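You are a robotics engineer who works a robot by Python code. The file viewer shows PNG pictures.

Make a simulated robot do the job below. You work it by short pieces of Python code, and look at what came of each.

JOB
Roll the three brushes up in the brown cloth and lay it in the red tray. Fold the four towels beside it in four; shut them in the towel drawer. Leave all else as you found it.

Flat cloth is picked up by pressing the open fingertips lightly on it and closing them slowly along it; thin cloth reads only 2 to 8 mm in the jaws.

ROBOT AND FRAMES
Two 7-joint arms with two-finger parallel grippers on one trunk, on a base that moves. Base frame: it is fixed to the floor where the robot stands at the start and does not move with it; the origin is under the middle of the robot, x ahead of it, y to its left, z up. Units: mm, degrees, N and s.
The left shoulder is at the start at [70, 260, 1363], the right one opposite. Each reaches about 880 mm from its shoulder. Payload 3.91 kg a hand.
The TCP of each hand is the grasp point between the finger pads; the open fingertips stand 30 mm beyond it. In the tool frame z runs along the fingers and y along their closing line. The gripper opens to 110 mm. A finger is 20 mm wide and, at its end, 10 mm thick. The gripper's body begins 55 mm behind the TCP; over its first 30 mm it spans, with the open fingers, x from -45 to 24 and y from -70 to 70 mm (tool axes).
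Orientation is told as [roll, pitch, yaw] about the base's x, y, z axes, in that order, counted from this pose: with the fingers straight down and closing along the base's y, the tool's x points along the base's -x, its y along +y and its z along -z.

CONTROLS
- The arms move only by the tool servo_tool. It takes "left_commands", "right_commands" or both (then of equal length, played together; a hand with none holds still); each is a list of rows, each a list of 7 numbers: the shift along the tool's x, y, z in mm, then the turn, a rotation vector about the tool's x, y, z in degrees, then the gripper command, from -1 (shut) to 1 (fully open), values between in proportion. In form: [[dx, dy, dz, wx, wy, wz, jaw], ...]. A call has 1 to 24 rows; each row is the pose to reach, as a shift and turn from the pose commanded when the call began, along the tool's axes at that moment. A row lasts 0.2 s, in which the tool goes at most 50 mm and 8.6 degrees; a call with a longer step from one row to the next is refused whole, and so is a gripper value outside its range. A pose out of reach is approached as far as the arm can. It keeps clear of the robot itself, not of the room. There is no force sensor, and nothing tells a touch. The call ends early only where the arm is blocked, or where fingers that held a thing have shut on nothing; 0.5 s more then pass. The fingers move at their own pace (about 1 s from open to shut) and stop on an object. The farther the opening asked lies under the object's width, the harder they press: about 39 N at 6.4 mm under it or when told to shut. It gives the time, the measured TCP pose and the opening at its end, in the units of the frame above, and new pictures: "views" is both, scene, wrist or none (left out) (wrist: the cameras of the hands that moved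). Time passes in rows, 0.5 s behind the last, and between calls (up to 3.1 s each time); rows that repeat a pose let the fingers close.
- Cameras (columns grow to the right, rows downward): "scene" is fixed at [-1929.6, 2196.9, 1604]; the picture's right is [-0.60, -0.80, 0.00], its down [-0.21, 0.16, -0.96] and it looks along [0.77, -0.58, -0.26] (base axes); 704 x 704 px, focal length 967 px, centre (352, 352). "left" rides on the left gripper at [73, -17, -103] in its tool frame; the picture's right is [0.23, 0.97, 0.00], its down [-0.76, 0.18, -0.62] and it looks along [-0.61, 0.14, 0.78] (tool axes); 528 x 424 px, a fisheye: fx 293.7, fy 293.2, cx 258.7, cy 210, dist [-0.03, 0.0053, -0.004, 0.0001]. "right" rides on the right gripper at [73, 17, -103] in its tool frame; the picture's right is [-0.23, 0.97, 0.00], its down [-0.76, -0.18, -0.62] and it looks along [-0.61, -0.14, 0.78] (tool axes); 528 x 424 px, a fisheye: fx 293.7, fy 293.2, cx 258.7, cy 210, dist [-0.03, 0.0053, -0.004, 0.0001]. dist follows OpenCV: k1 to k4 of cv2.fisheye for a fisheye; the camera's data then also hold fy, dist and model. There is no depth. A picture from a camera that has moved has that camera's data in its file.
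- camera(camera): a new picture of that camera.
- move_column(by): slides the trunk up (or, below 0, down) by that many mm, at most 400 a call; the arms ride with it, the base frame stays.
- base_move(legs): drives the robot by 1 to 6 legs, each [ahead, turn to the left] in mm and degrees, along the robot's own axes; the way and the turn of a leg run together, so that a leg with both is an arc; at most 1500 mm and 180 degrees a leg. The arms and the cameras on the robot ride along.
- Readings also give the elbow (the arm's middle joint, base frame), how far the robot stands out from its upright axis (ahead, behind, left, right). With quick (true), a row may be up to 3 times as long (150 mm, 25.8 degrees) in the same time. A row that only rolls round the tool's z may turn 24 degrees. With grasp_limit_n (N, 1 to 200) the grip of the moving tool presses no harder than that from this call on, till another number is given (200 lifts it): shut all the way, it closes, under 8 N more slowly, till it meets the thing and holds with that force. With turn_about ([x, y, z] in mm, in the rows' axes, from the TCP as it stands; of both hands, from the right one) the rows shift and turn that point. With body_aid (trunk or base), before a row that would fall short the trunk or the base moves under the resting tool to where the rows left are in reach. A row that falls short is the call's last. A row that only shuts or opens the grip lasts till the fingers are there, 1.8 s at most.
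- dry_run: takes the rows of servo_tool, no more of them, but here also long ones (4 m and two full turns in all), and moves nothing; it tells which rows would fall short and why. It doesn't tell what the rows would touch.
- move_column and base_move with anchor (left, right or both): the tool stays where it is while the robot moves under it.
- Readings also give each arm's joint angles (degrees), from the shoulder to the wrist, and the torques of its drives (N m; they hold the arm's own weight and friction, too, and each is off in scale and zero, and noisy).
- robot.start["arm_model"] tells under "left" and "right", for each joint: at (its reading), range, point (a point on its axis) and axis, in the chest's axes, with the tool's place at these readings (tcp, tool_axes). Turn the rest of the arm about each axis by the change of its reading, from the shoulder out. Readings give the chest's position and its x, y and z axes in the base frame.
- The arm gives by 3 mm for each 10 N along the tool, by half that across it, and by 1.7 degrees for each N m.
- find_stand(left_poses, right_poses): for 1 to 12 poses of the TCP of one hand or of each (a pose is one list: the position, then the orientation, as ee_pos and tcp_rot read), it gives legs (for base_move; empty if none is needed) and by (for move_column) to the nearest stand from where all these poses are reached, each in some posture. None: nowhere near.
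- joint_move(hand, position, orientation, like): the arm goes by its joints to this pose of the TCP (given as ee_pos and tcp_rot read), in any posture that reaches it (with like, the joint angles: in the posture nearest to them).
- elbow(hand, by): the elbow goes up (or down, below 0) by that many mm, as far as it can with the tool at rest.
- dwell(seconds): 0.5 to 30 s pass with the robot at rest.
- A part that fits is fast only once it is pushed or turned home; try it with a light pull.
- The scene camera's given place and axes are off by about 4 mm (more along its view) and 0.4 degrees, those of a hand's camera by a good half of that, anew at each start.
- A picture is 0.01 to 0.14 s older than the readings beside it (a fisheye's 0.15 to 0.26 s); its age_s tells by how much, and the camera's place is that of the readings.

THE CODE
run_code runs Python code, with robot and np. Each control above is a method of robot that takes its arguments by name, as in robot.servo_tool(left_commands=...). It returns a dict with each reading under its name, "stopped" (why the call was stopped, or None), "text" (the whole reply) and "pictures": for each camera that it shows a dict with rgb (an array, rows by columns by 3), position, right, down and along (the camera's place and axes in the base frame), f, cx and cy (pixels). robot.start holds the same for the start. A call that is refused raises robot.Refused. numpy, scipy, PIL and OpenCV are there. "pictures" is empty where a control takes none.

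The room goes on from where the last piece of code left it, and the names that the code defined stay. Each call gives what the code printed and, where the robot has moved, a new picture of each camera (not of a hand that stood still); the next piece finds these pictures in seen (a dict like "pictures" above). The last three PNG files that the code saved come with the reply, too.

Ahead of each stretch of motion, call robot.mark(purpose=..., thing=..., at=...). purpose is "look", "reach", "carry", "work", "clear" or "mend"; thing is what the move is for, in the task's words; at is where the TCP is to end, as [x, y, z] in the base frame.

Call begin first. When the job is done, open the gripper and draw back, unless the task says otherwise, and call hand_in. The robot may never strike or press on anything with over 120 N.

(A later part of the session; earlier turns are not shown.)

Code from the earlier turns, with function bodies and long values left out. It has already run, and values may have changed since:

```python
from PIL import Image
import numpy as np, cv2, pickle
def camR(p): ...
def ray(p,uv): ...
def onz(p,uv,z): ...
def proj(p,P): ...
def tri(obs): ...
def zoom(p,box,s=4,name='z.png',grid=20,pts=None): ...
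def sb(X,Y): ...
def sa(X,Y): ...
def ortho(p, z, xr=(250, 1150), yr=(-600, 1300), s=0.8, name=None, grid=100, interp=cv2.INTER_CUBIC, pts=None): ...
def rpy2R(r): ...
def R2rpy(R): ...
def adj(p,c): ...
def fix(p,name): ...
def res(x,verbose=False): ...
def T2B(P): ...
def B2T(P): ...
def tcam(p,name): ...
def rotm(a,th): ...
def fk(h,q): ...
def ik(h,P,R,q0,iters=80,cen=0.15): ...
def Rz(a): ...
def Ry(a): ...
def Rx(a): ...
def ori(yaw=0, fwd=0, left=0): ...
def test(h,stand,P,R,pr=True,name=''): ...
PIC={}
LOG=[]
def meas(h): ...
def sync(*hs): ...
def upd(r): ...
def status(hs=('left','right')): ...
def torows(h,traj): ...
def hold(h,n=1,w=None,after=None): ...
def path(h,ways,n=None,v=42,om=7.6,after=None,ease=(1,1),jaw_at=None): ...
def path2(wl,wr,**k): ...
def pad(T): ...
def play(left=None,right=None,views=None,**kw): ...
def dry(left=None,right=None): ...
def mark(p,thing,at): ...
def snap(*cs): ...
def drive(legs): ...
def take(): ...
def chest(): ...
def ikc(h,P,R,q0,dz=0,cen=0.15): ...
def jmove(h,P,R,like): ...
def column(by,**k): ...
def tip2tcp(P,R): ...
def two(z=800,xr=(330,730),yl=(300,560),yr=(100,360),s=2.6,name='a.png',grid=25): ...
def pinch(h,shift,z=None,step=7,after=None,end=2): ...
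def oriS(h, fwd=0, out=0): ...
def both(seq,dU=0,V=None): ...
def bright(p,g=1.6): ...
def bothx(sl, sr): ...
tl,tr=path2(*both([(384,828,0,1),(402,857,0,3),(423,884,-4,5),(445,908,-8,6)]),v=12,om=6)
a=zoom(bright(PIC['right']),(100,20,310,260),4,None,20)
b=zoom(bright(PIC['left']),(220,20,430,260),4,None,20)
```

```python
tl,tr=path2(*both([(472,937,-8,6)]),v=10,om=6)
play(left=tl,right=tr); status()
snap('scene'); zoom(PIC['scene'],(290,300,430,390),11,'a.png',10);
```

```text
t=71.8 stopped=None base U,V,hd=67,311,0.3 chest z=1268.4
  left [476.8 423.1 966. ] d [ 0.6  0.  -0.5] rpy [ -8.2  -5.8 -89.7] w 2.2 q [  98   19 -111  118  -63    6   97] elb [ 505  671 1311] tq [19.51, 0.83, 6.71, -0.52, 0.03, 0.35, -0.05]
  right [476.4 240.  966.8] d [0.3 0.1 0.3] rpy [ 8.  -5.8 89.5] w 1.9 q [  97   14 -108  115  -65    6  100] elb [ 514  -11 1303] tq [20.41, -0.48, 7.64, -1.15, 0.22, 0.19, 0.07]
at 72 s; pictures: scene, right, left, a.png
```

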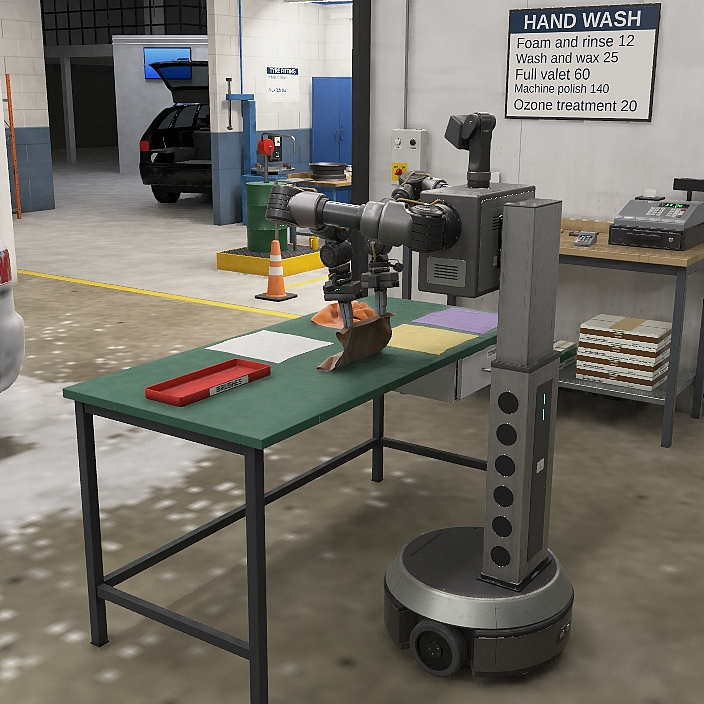

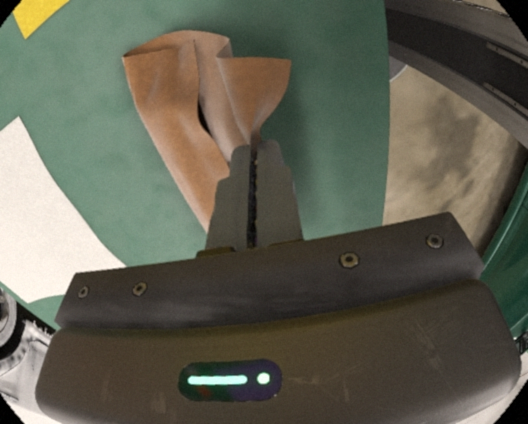

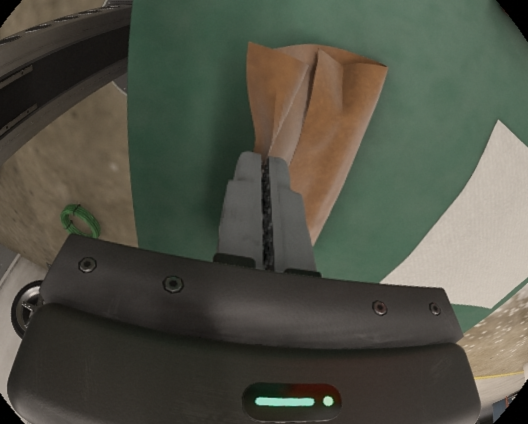

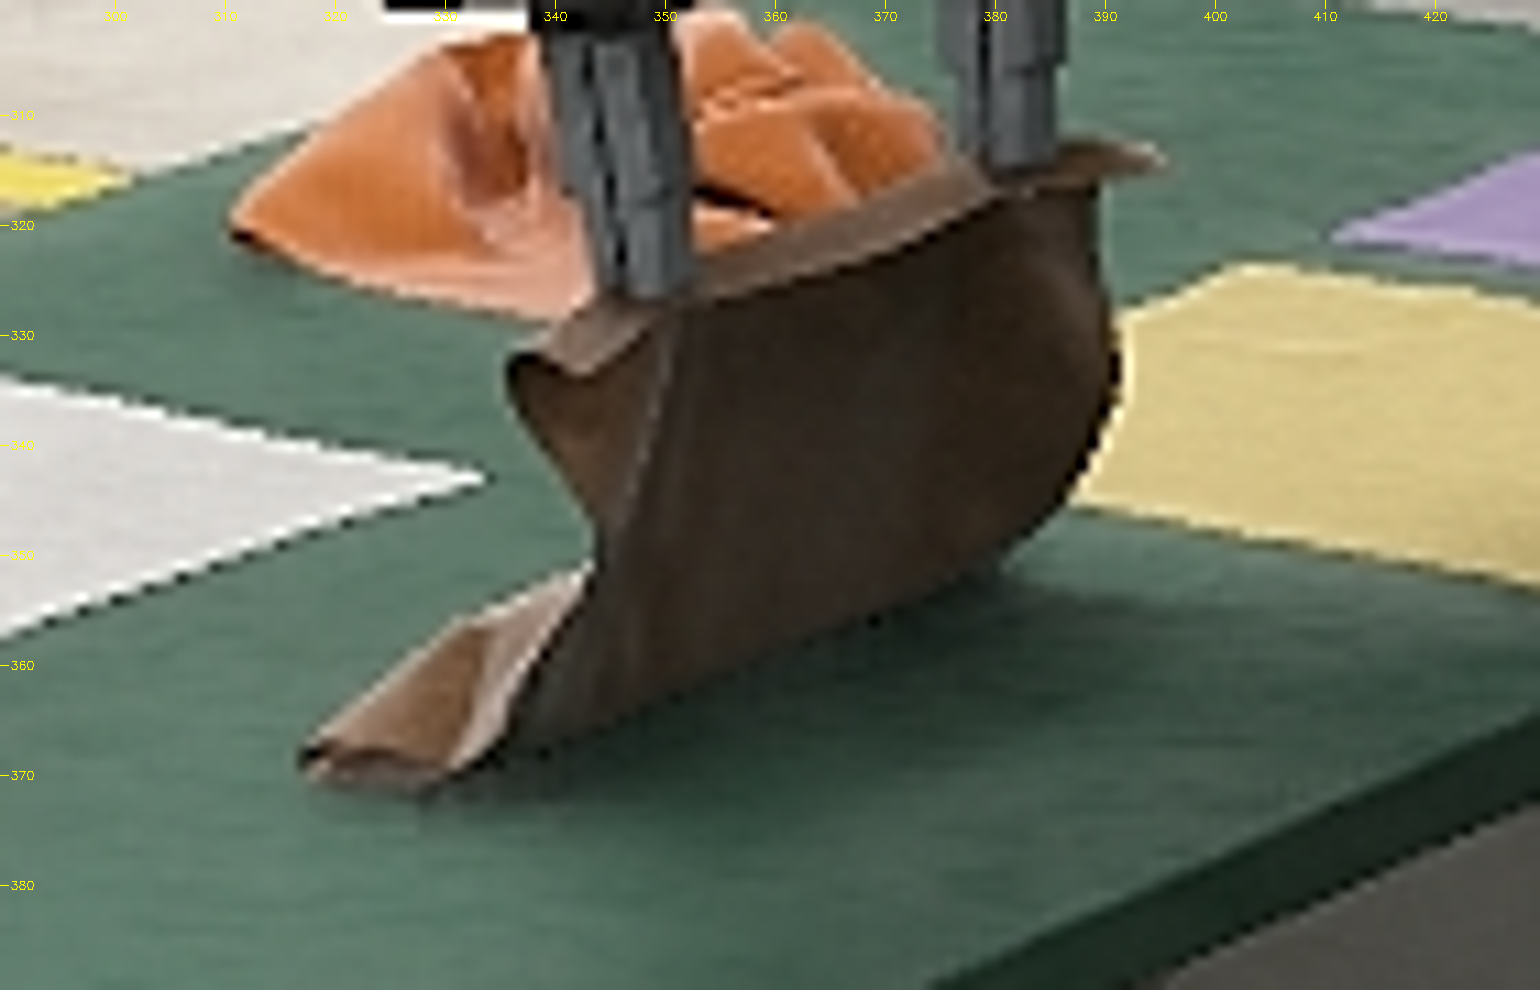

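```python
take()
a=zoom(bright(PIC['right']),(100,20,310,260),4,None,20);b=zoom(bright(PIC['left']),(220,20,430,260),4,None,20)
Image.fromarray(np.hstack([b,a])).save('b.png')
print(onz(PIC['left'],[(387,67),(352,160),(315,243)],806),'\n',onz(PIC['right'],[(123,58),(155,150),(207,232)],806))
print(tri([(PIC['left'],(387,67)),(PIC['scene'],(316.8,369))]))
print(tri([(PIC['left'],(318,51)),(PIC['scene'],(337.5,359))]))
```

```text
[[550.6 474.2 806. ]
 [556.4 372.7 806. ]
 [563.2 242.8 806. ]] 
 [[558.9 184.6 806. ]
 [567.8 283.7 806. ]
 [557.8 414.  806. ]]
(array([552.1, 474. , 802.5]), [array([ 0.5, -0.1]), array([0.2, 0. ])])
(array([484.2, 470.1, 843.5]), [array([-4.7,  1.4]), array([-1.2,  0. ])])
at 72 s; pictures: b.png
```

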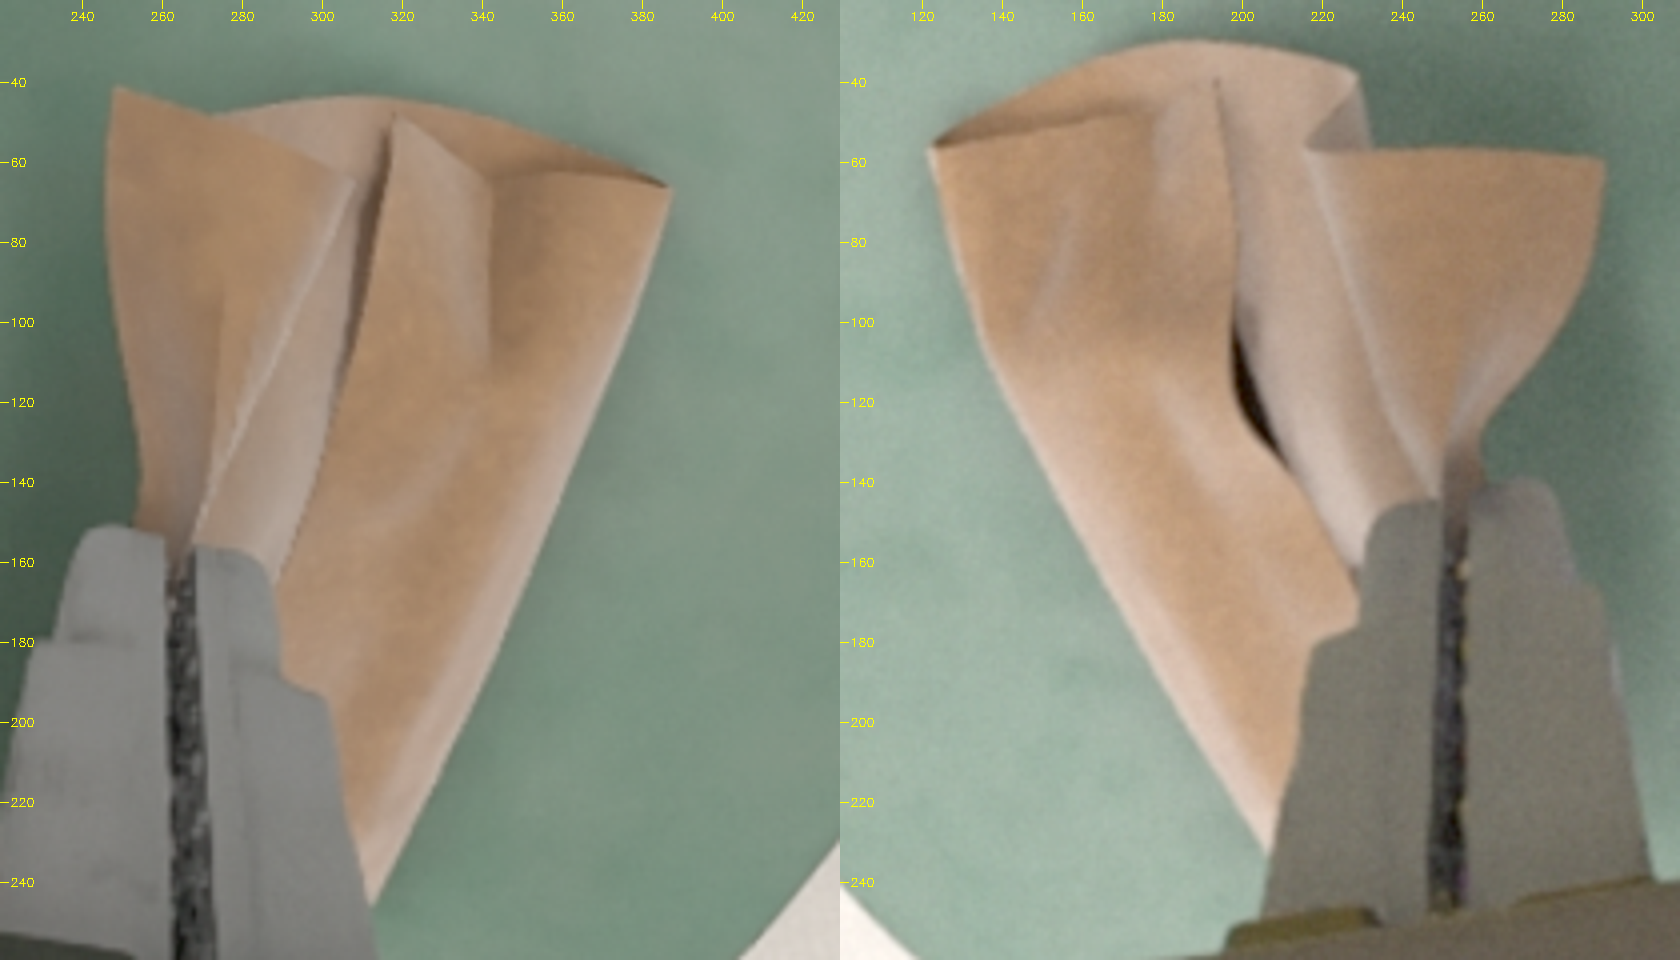

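```python
mark('work','brown cloth',(604,420,838))
tl,tr=path2(*both([(505,926,-10,6),(545,915,-14,6),(581,890,-19,6),(605,852,-24,6),(608,826,-27,6),(598,812,-28,6)]),v=18,om=6)
r=dry(left=tl,right=tr)
if 'every row' in r['text']:
    play(left=tl,right=tr); status()
    snap('scene'); zoom(PIC['scene'],(270,310,410,390),11,'a.png',10);
```

```text
every row is in reach
t=75.2 stopped=None base U,V,hd=67,311,0.3 chest z=1267.6
  left [611.8 422.8 837.7] d [-0.2 -0.3 -0.6] rpy [-27.8  -5.2 -87.5] w 2.2 q [  82   -6 -138   41  -62   54   54] elb [ 508  516 1194] tq [24.24, 0.3, 2.57, -3.56, -0.52, 0.4, 0.0]
  right [612.2 241.1 838.6] d [0.2 1.2 0.3] rpy [27.8 -5.  87.6] w 1.9 q [  81  -11 -141   36  -62   58   55] elb [ 500  147 1186] tq [24.8, -1.37, 3.0, -4.86, -0.32, 0.39, 0.1]
at 75 s; pictures: scene, right, left, a.png
```

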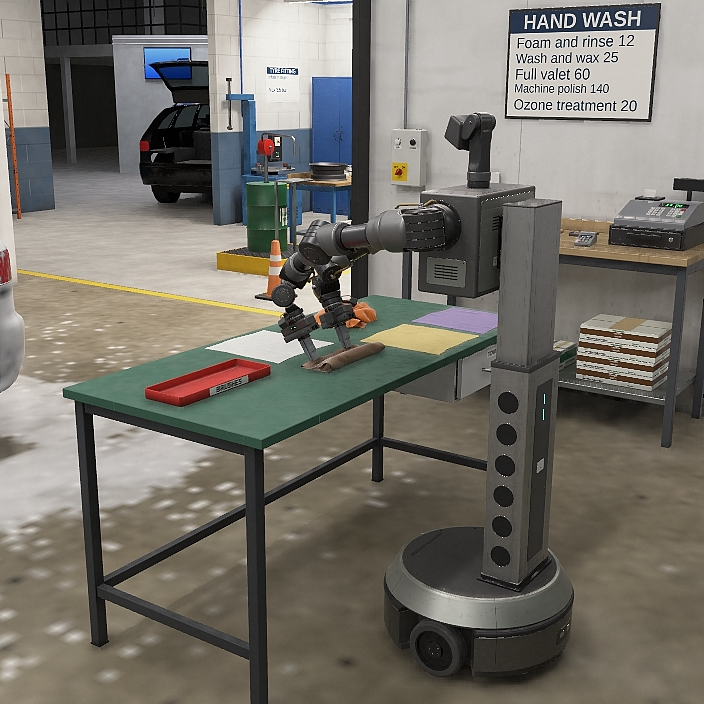

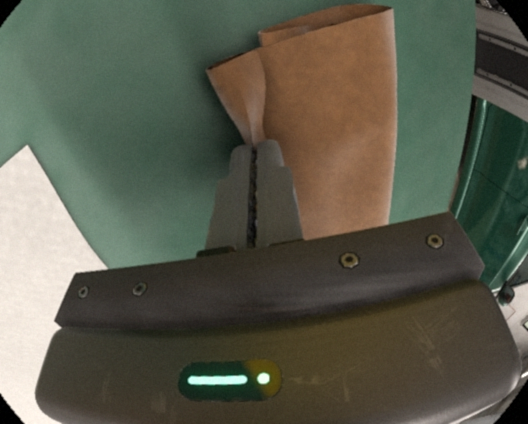

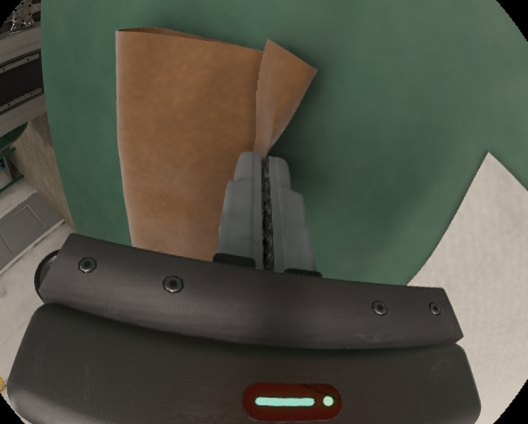

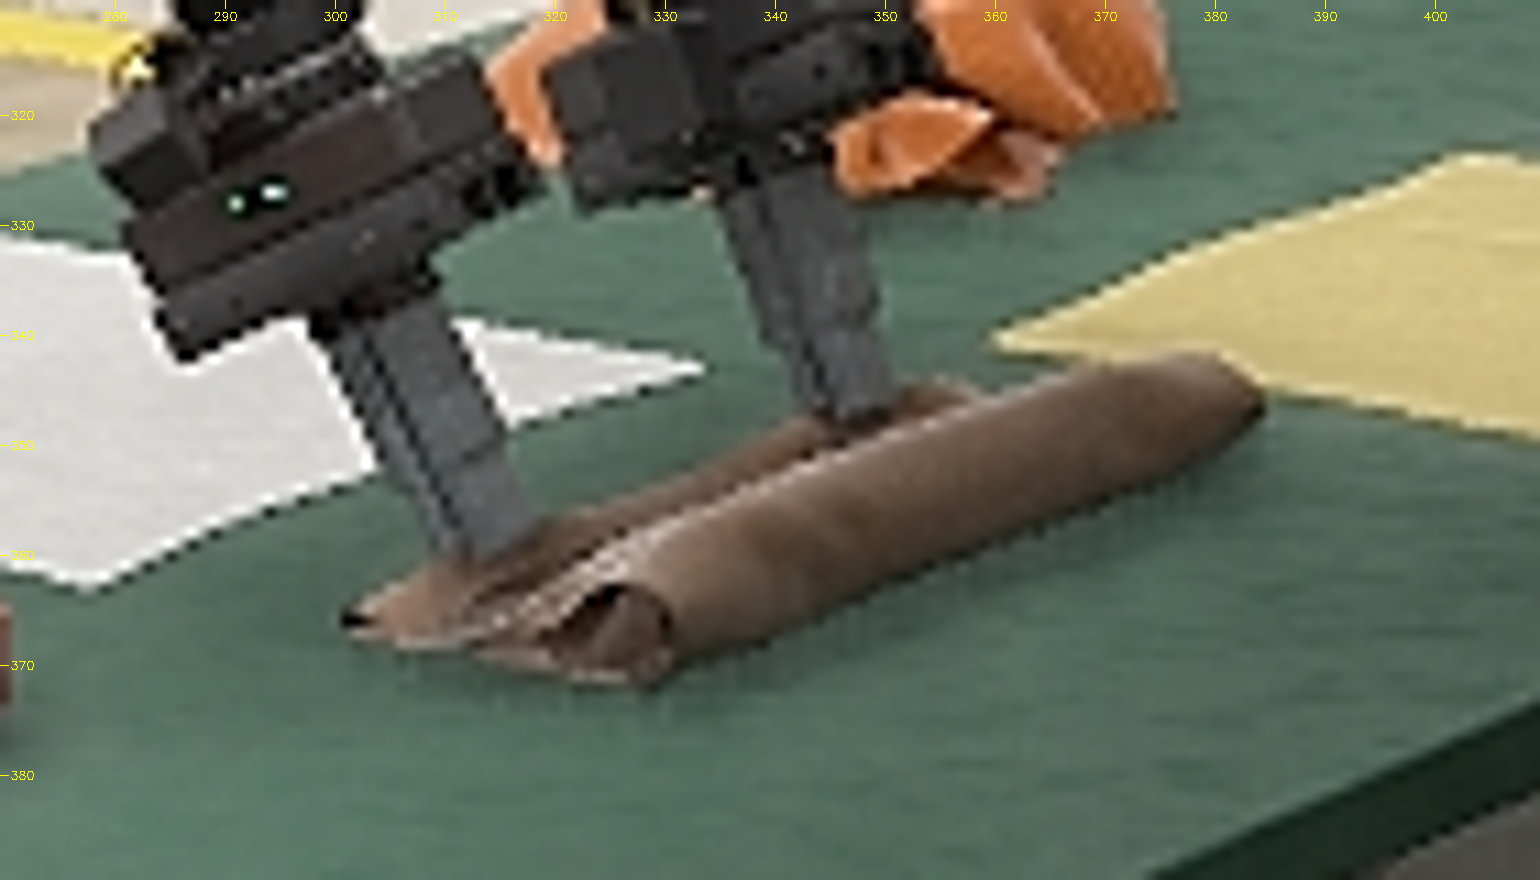

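```python
mark('clear','brown cloth',(560,380,900))
tl,tr=path2(*both([(600,812,-26,6,18)]),n=2,v=18,om=6)
a,b=path2(*both([(622,811,-14,6,20),(634,826,-8,6,24)]),v=14,om=6,after=(tl,tr),ease=(1,0)); tl+=a; tr+=b
a,b=path2(*bothx([(615,410,868,-3,4,50),(548,375,875,0,0,92)],[(632,225,868,-3,5,26),(620,150,880,0,3,28)]),v=28,om=6,after=(tl,tr),ease=(0,1)); tl+=a; tr+=b
r=dry(left=tl,right=tr)
if 'every row' in r['text']:
    play(left=tl,right=tr); status()
    snap('scene'); zoom(PIC['scene'],(270,310,410,390),11,'a.png',10);
```

```text
every row is in reach
t=78.3 stopped=None base U,V,hd=67,311,0.3 chest z=1266.9
  left [548.2 375.2 904.9] d [ 0.2  0.2 -0.1] rpy [ -0.1   0.1 -90.2] w 92.1 q [  93    6 -116   97  -64    0   90] elb [ 520  584 1273] tq [20.73, 0.56, 7.03, -1.17, -0.12, 0.25, -0.11]
  right [621.1 150.  910.1] d [1.1 1.6 0.1] rpy [-0.  -3.  90.3] w 27.8 q [  94   19 -118   89  -60    5   70] elb [ 508  -44 1279] tq [23.03, -1.11, 7.1, -2.17, 0.08, 0.11, 0.02]
at 78 s; pictures: scene, right, left, a.png
```

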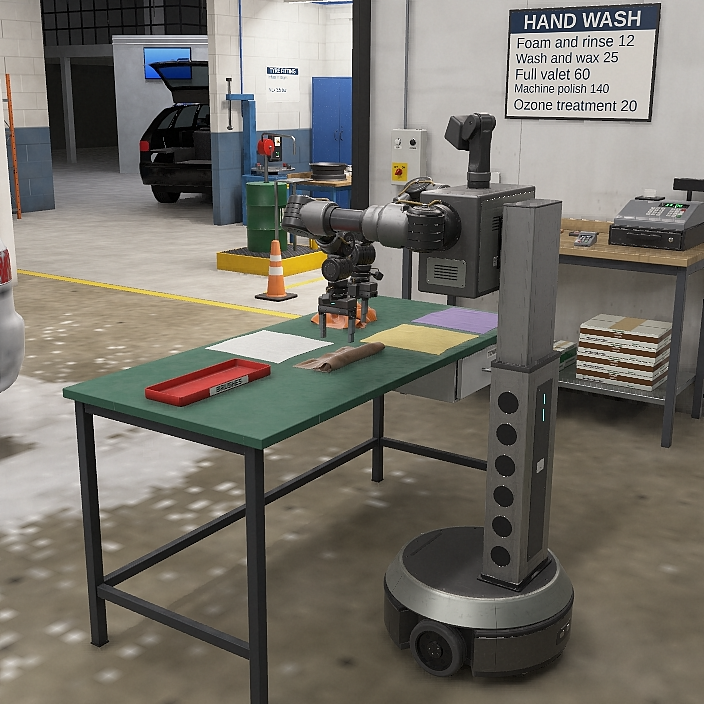

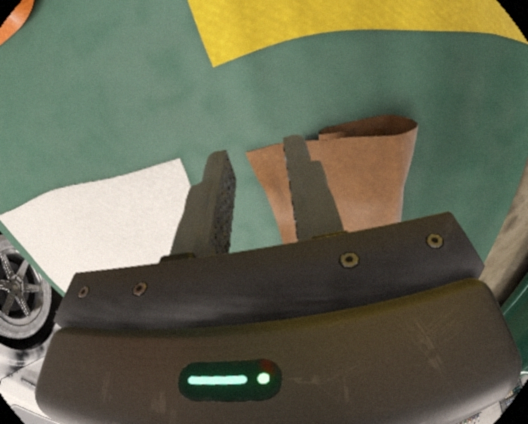

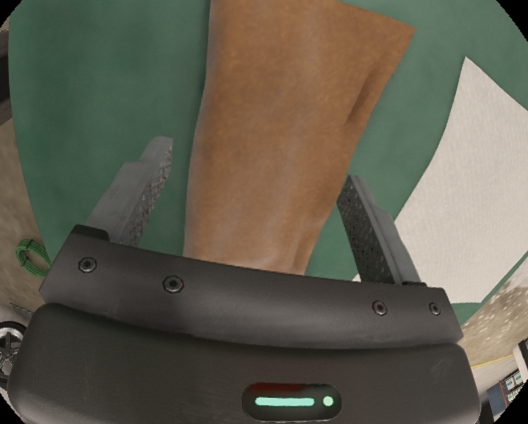

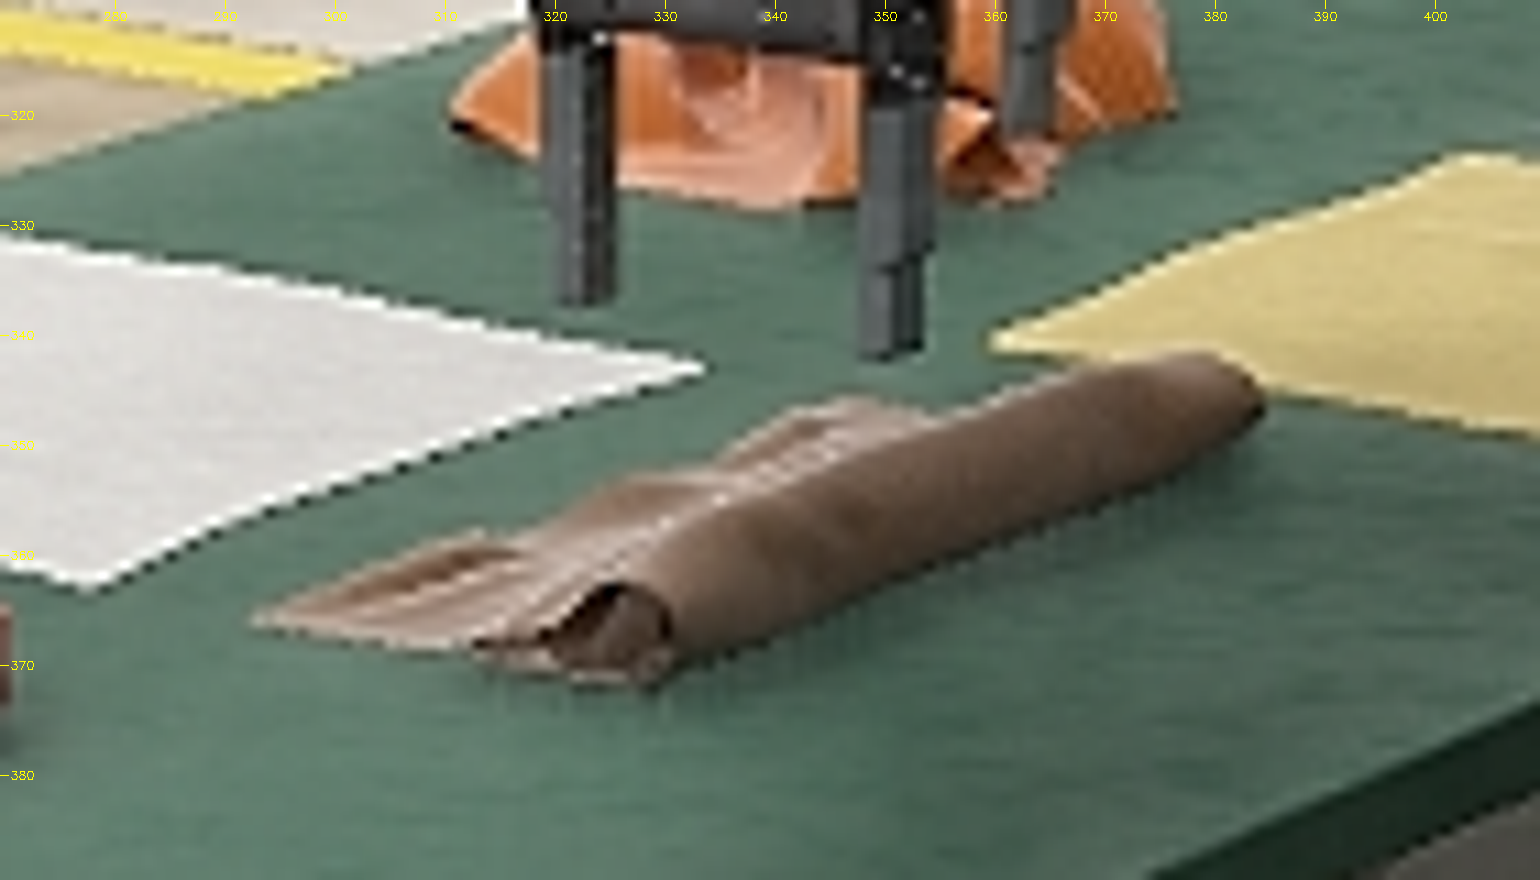

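```python
take()
two(z=801.5,xr=(460,720),yl=(190,520),yr=(130,360),s=2.8,name='a.png')
a=zoom(bright(PIC['right']),(230,100,440,240),6,'b.png',20)
St=PIC['scene']
# cross-section of the left end in the plane V=474
def onV(p,uv,V):
    d=ray(p,uv); o=np.array(p['position']); return o+d*((V-o[1])/d[:,1])[:,None]
print(onV(St,[(312,368),(318,367.5),(322,364.5),(326,362.5),(329,364),(331,367.5),(329,371.5),(322,371),(292,366)],474))
print(onz(PIC['left'],[(208,20),(197,130),(186,240)],815))
```

```text
[[570.6 474.  802.6]
 [548.2 474.  807.9]
 [533.4 474.  819.6]
 [518.7 474.  828.2]
 [507.8 474.  825.4]
 [500.5 474.  815.8]
 [507.8 474.  802.3]
 [533.5 474.  799.5]
 [646.4 474.  796.3]]
[[498.8 442.8 815. ]
 [504.  365.  815. ]
 [504.6 255.4 815. ]]
at 78 s; pictures: a.png, b.png
```

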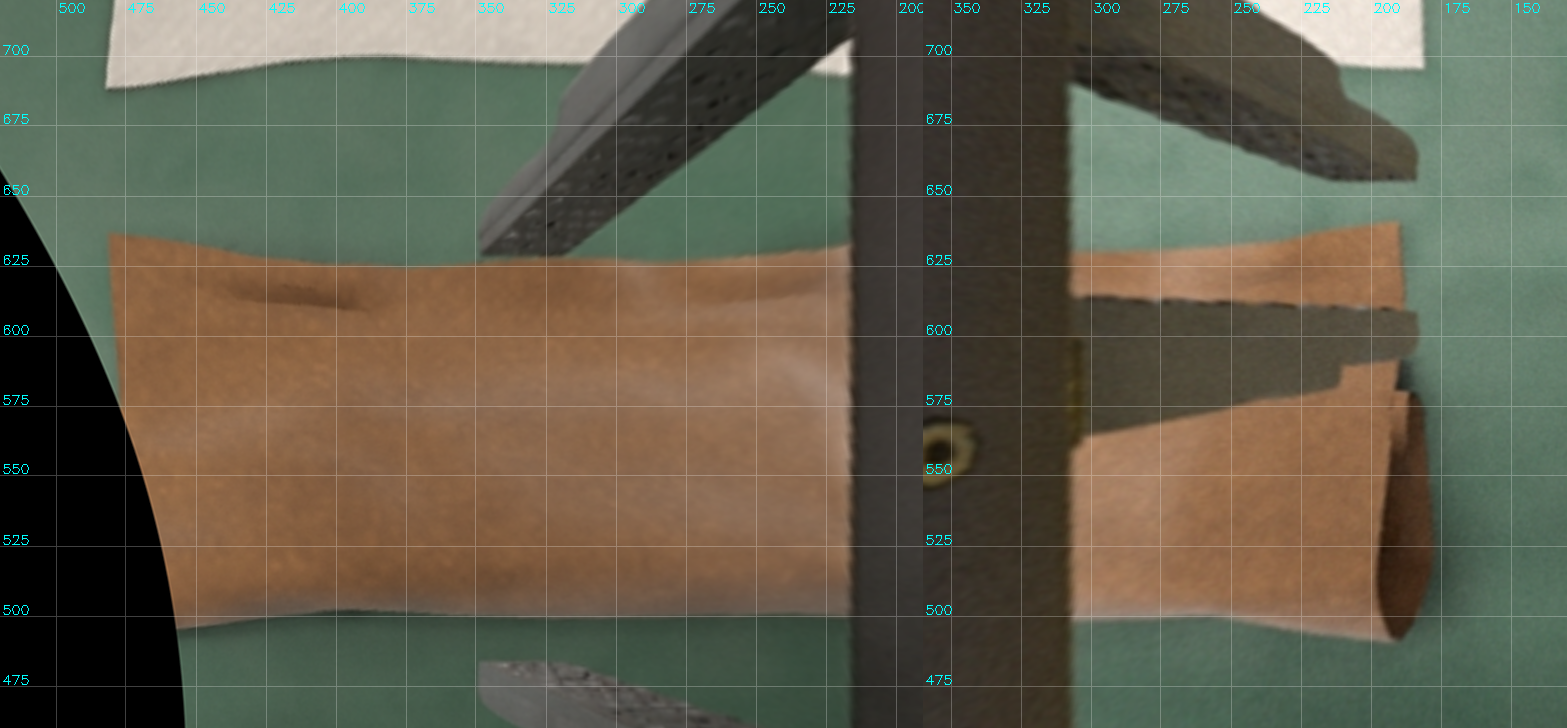

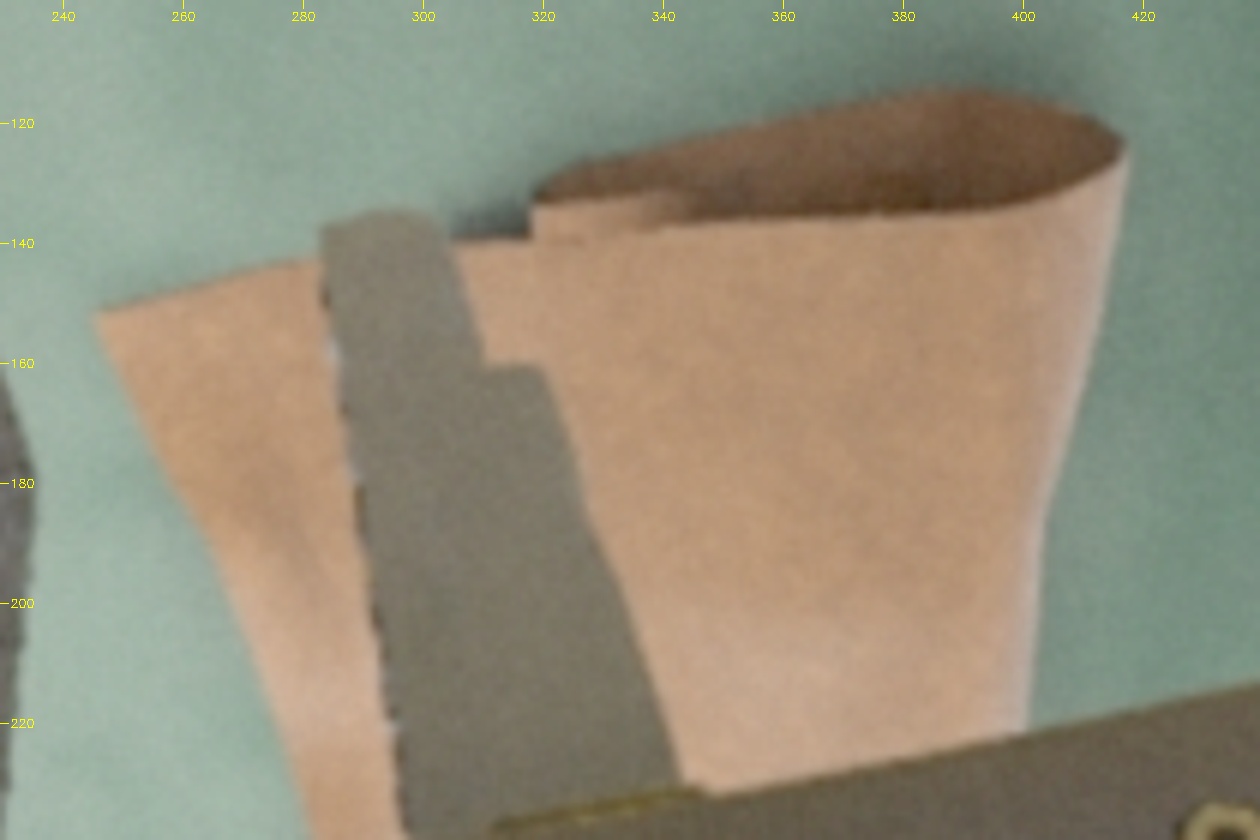

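```python
def logged(c,t): 
    return [tcam(p,c) for tt,cc,p in LOG if cc==c and abs(tt-t)<.2][-1]
pa=logged('left',38.1); pb=logged('left',18.5); pc=logged('left',10.4)
print('rim',onz(pa,[(314,50),(326,5),(400,107),(490,90),(512,25)],826),'\n',onz(pb,[(60,128),(135,60)],826),'\n',onz(pc,[(490,190),(480,286),(425,215)],826))
R=ori(-90)
tl=path('left',[((537,334,868),R,98),((536,328,835),R,98)],v=20)
for w in(88,78,70): tl+=hold('left',1,w,tl)
tl+=hold('left',2,0,tl)
dry(left=tl)
mark('reach','rolled brown cloth',(536,328,835))
play(left=tl,grasp_limit_n=8); status(['left'])
snap('scene'); zoom(PIC['scene'],(270,310,410,390),11,'a.png',10);
```

```text
rim [[626.7 604.  826. ]
 [625.9 633.9 826. ]
 [694.7 587.  826. ]
 [766.5 632.2 826. ]
 [766.3 693.8 826. ]] 
 [[720.5 589.  826. ]
 [773.2 632.9 826. ]] 
 [[625.8 636.2 826. ]
 [769.  768.5 826. ]
 [673.8 570.1 826. ]]
every row is in reach
t=84.8 stopped=None base U,V,hd=67,311,0.3 chest z=1268.7
  left [536.  328.  834.9] d [-0.  -0.  -0.1] rpy [ -0.1   0.  -90.2] w 42.2 q [  84   -3 -119   86  -61   -3   89] elb [ 514  530 1217] tq [20.5, 0.53, 6.46, -0.2, -0.12, 0.18, -0.11]
at 85 s; pictures: scene, left, a.png
```

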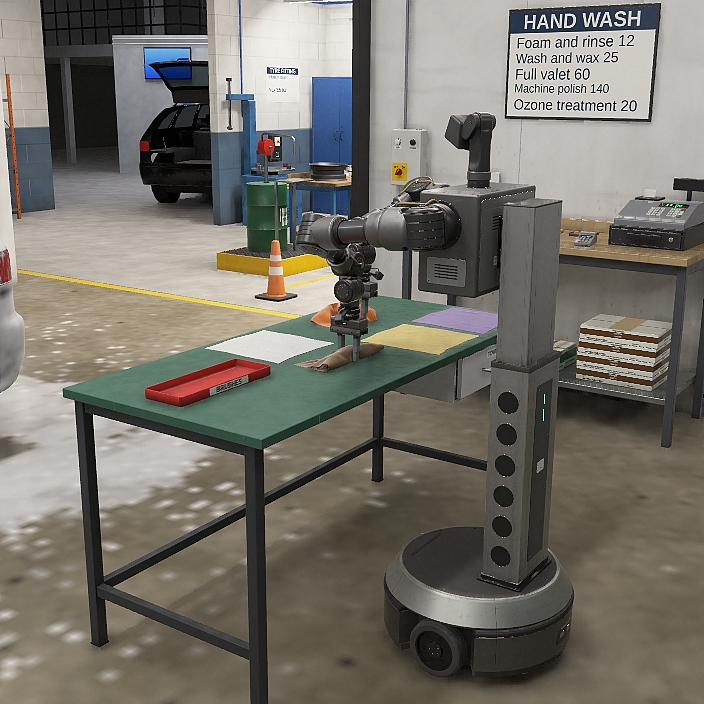

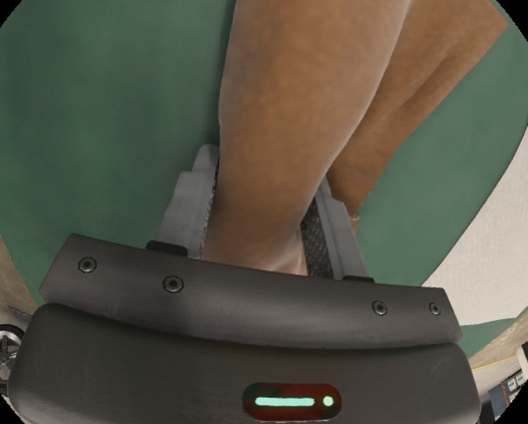

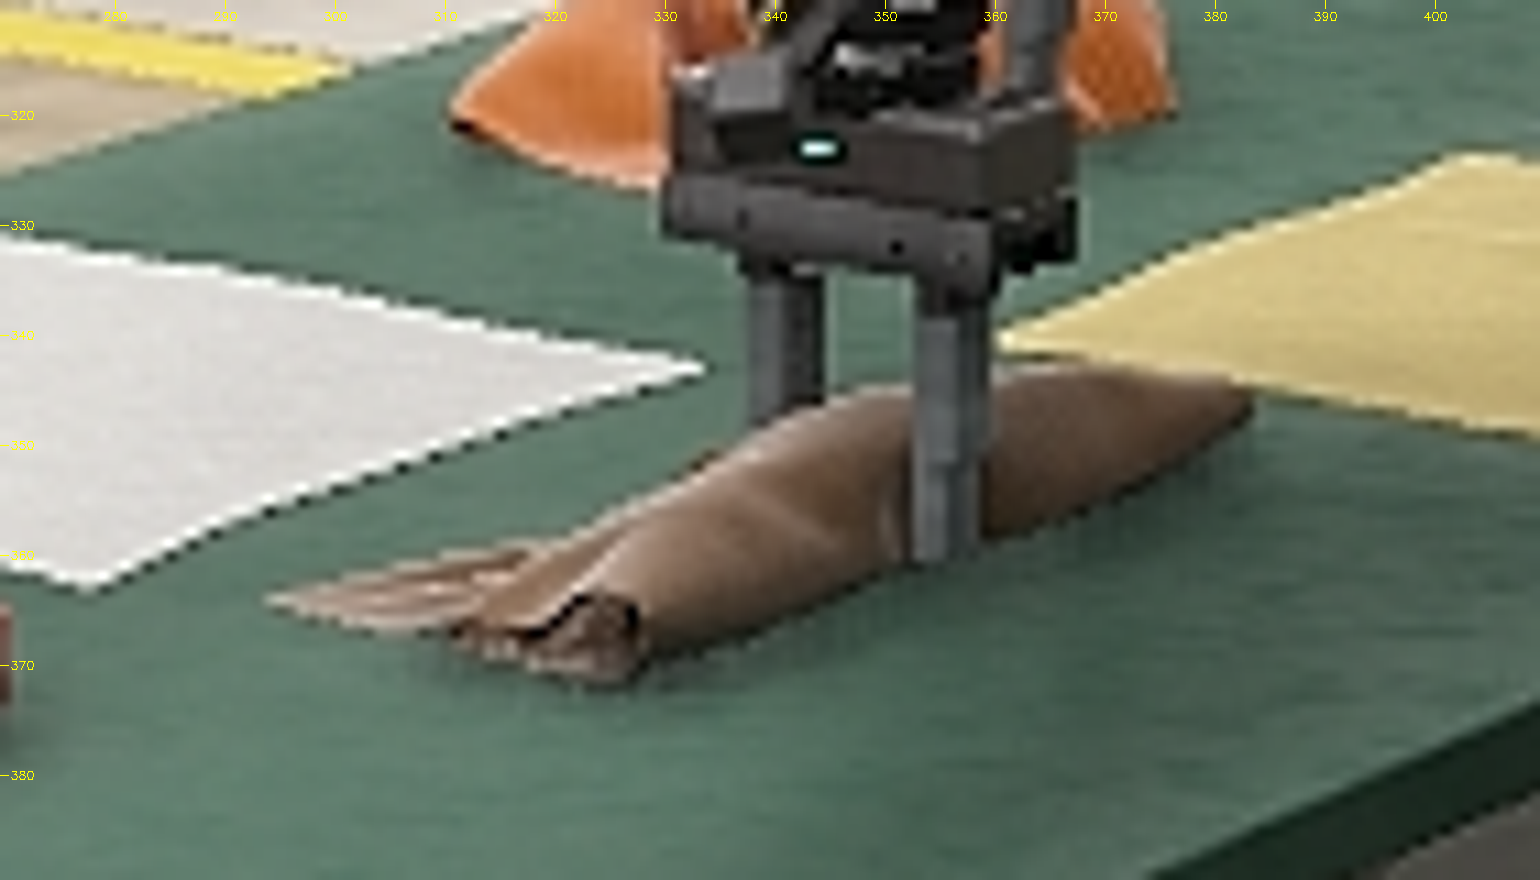

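```python
ims=[ortho(p,826,xr=(580,830),yr=(540,800),s=2,grid=25) for p in(pa,pb,pc)]
Image.fromarray(np.hstack(ims)).save('b.png')
mark('carry','rolled brown cloth',(715,769,838))
tl=path('left',[((540,332,880),),((560,400,925),),((600,520,930),)],v=24)
play(left=tl,grasp_limit_n=10); status(['left'])
snap('scene'); zoom(PIC['scene'],(220,290,400,390),8,'a.png',10);
```

```text
t=87.8 stopped=None base U,V,hd=67,311,0.3 chest z=1267.4
  left [601.1 519.6 929.2] d [ 1.1 -0.4 -0.8] rpy [ -0.2  -0.1 -90.2] w 42.2 q [  98   24 -120   97  -63    4   72] elb [ 496  703 1300] tq [21.73, 0.95, 6.89, -1.55, -0.2, 0.14, -0.09]
at 88 s; pictures: scene, left, b.png, a.png
```

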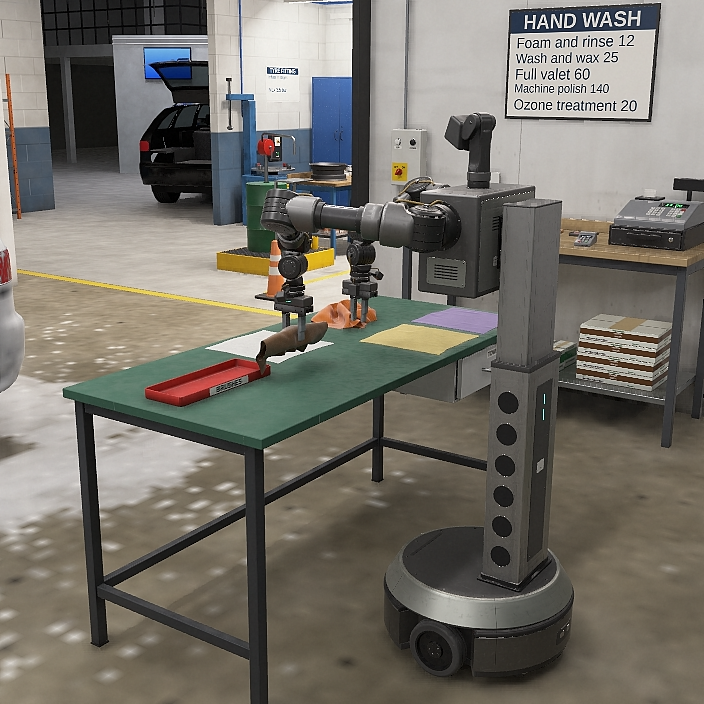

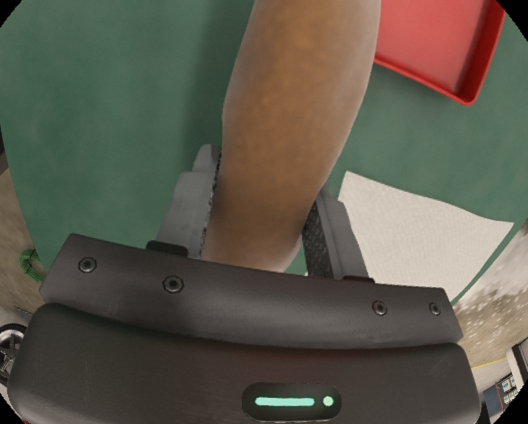

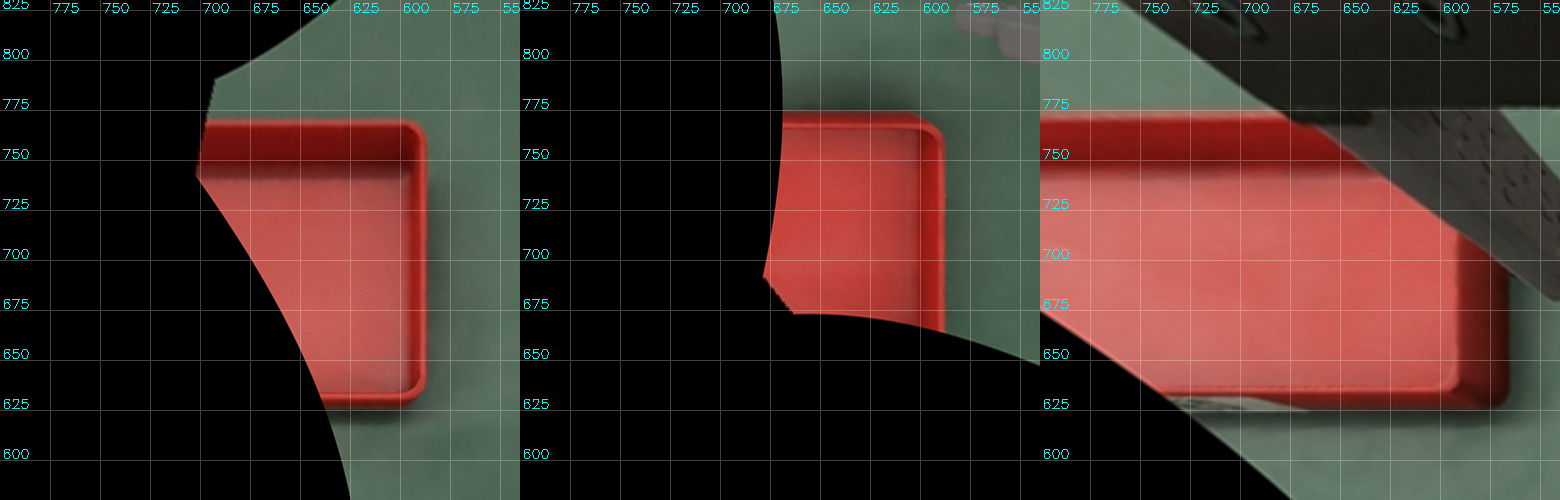

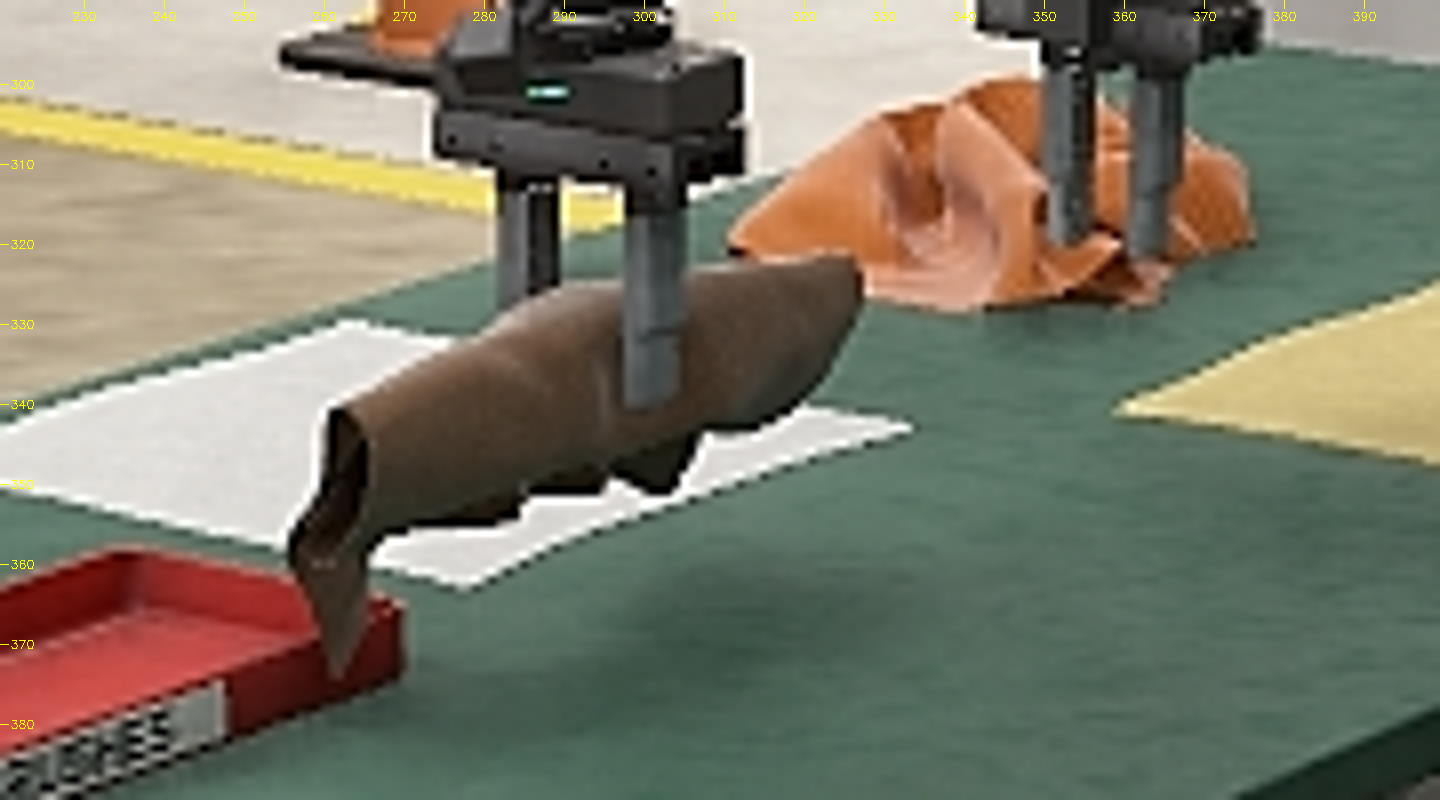

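```python
tl=path('left',[((630,620,942),),((655,750,938),),((660,779,912),),((672,779,888),),((694,779,862),),((710,779,846),),((712,779,840.5),)],v=26)
r=dry(left=tl)
if 'every row' in r['text']:
    play(left=tl); status(['left'])
    snap('scene'); zoom(PIC['scene'],(130,320,290,420),9,'a.png',10);
```

```text
every row is in reach
t=91.7 stopped=None base U,V,hd=67,311,0.3 chest z=1269.9
  left [713.6 778.  840.6] d [ 1.6 -1.   0.1] rpy [ -0.3   0.  -90.3] w 28.1 q [  80   23 -134   27  -54   35   19] elb [ 488  702 1187] tq [23.27, 1.09, 0.71, -4.9, -0.18, 0.21, -0.07]
at 92 s; pictures: scene, left, a.png
```

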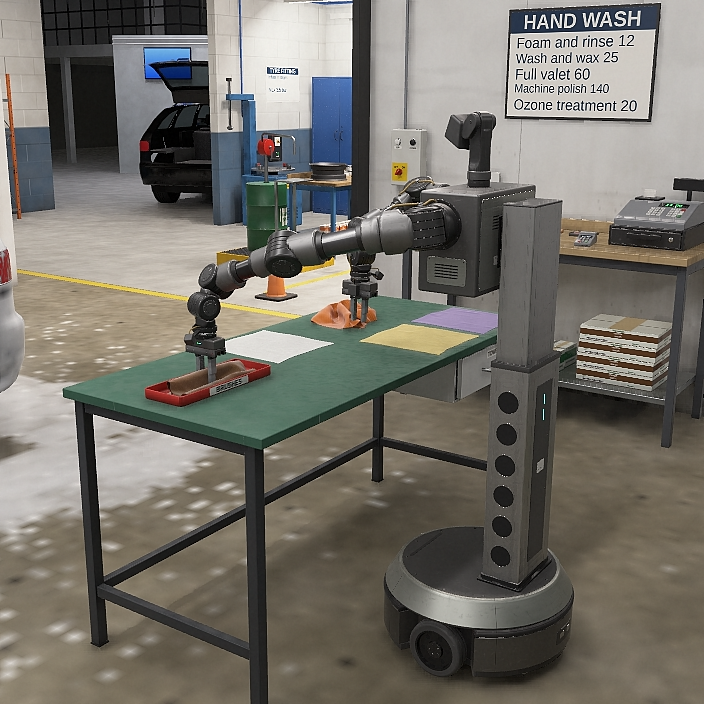

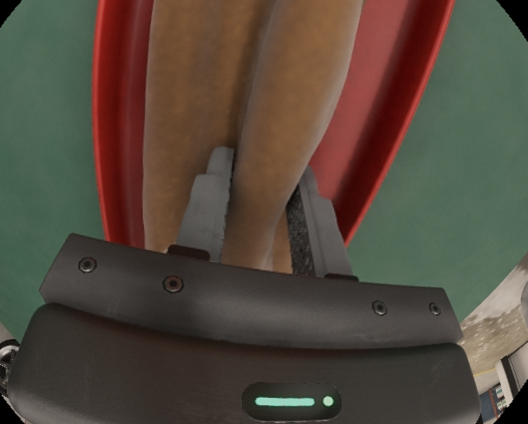

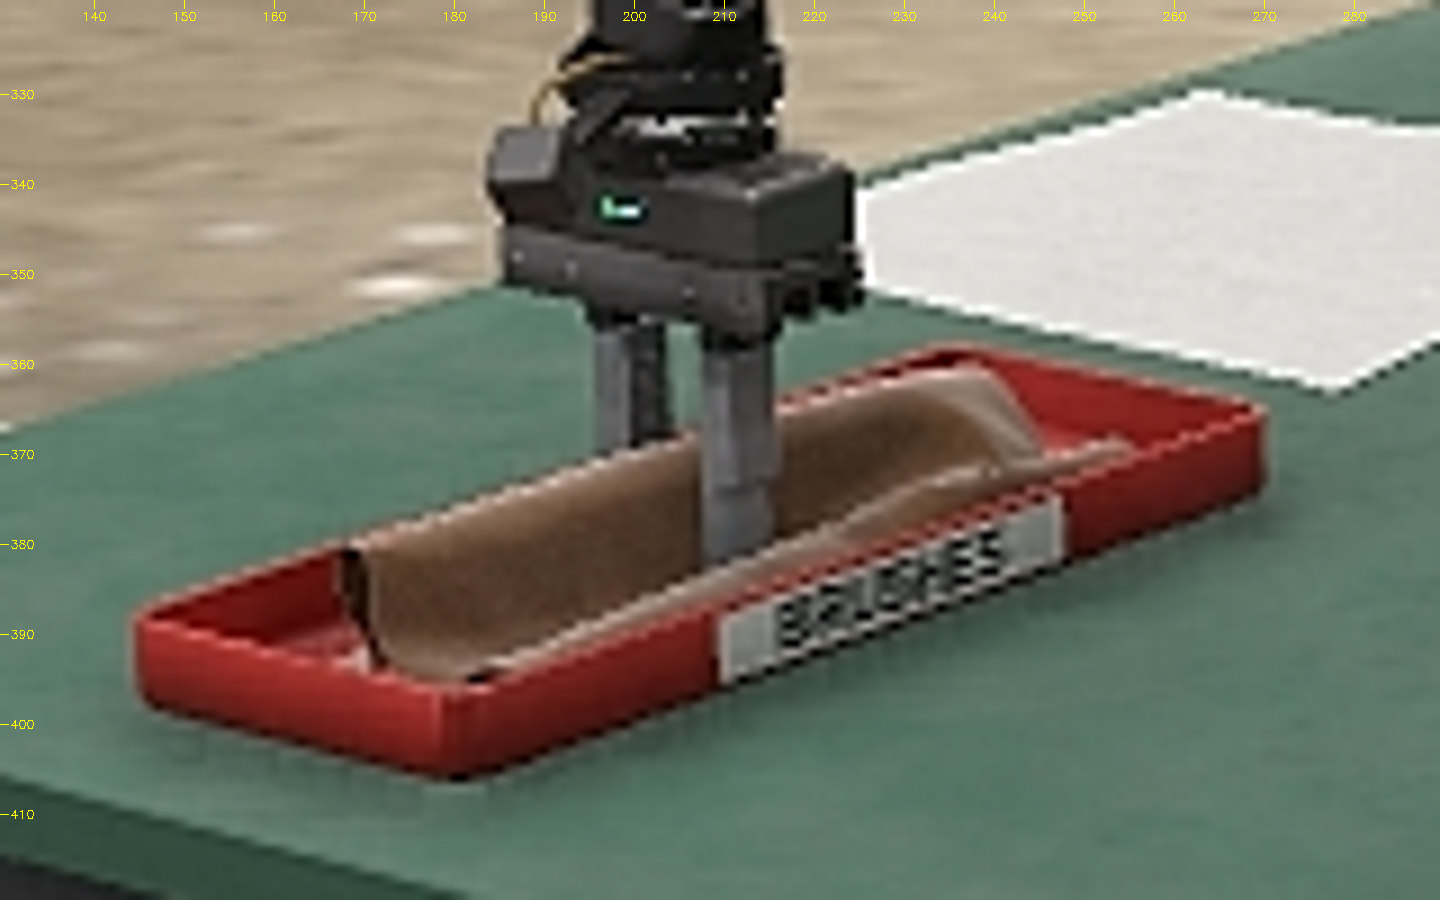

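```python
take()
St=PIC['scene']
print(onV(St,[(168,380.5),(171,383),(173,392),(180,395),(184,394),(167,383),(170,393)],925))
print(onV(St,[(237,360.5),(245,369),(253,368.5)],632))
ortho(bright(PIC['left']),815,xr=(600,800),yr=(640,900),s=4,grid=25,name='b.png')
zoom(bright(PIC['left']),(80,0,460,290),4,'c.png',20)
zoom(bright(St),(155,355,265,405),14,'a.png',10);
```

```text
[[718.3 925.  848.4]
 [707.5 925.  843.3]
 [701.5 925.  819. ]
 [675.8 925.  815.2]
 [660.8 925.  820.8]
 [722.6 925.  840.6]
 [712.9 925.  814. ]]
[[728.1 632.  836.3]
 [697.9 632.  815.3]
 [667.2 632.  821.9]]
at 92 s; pictures: b.png, c.png, a.png
```

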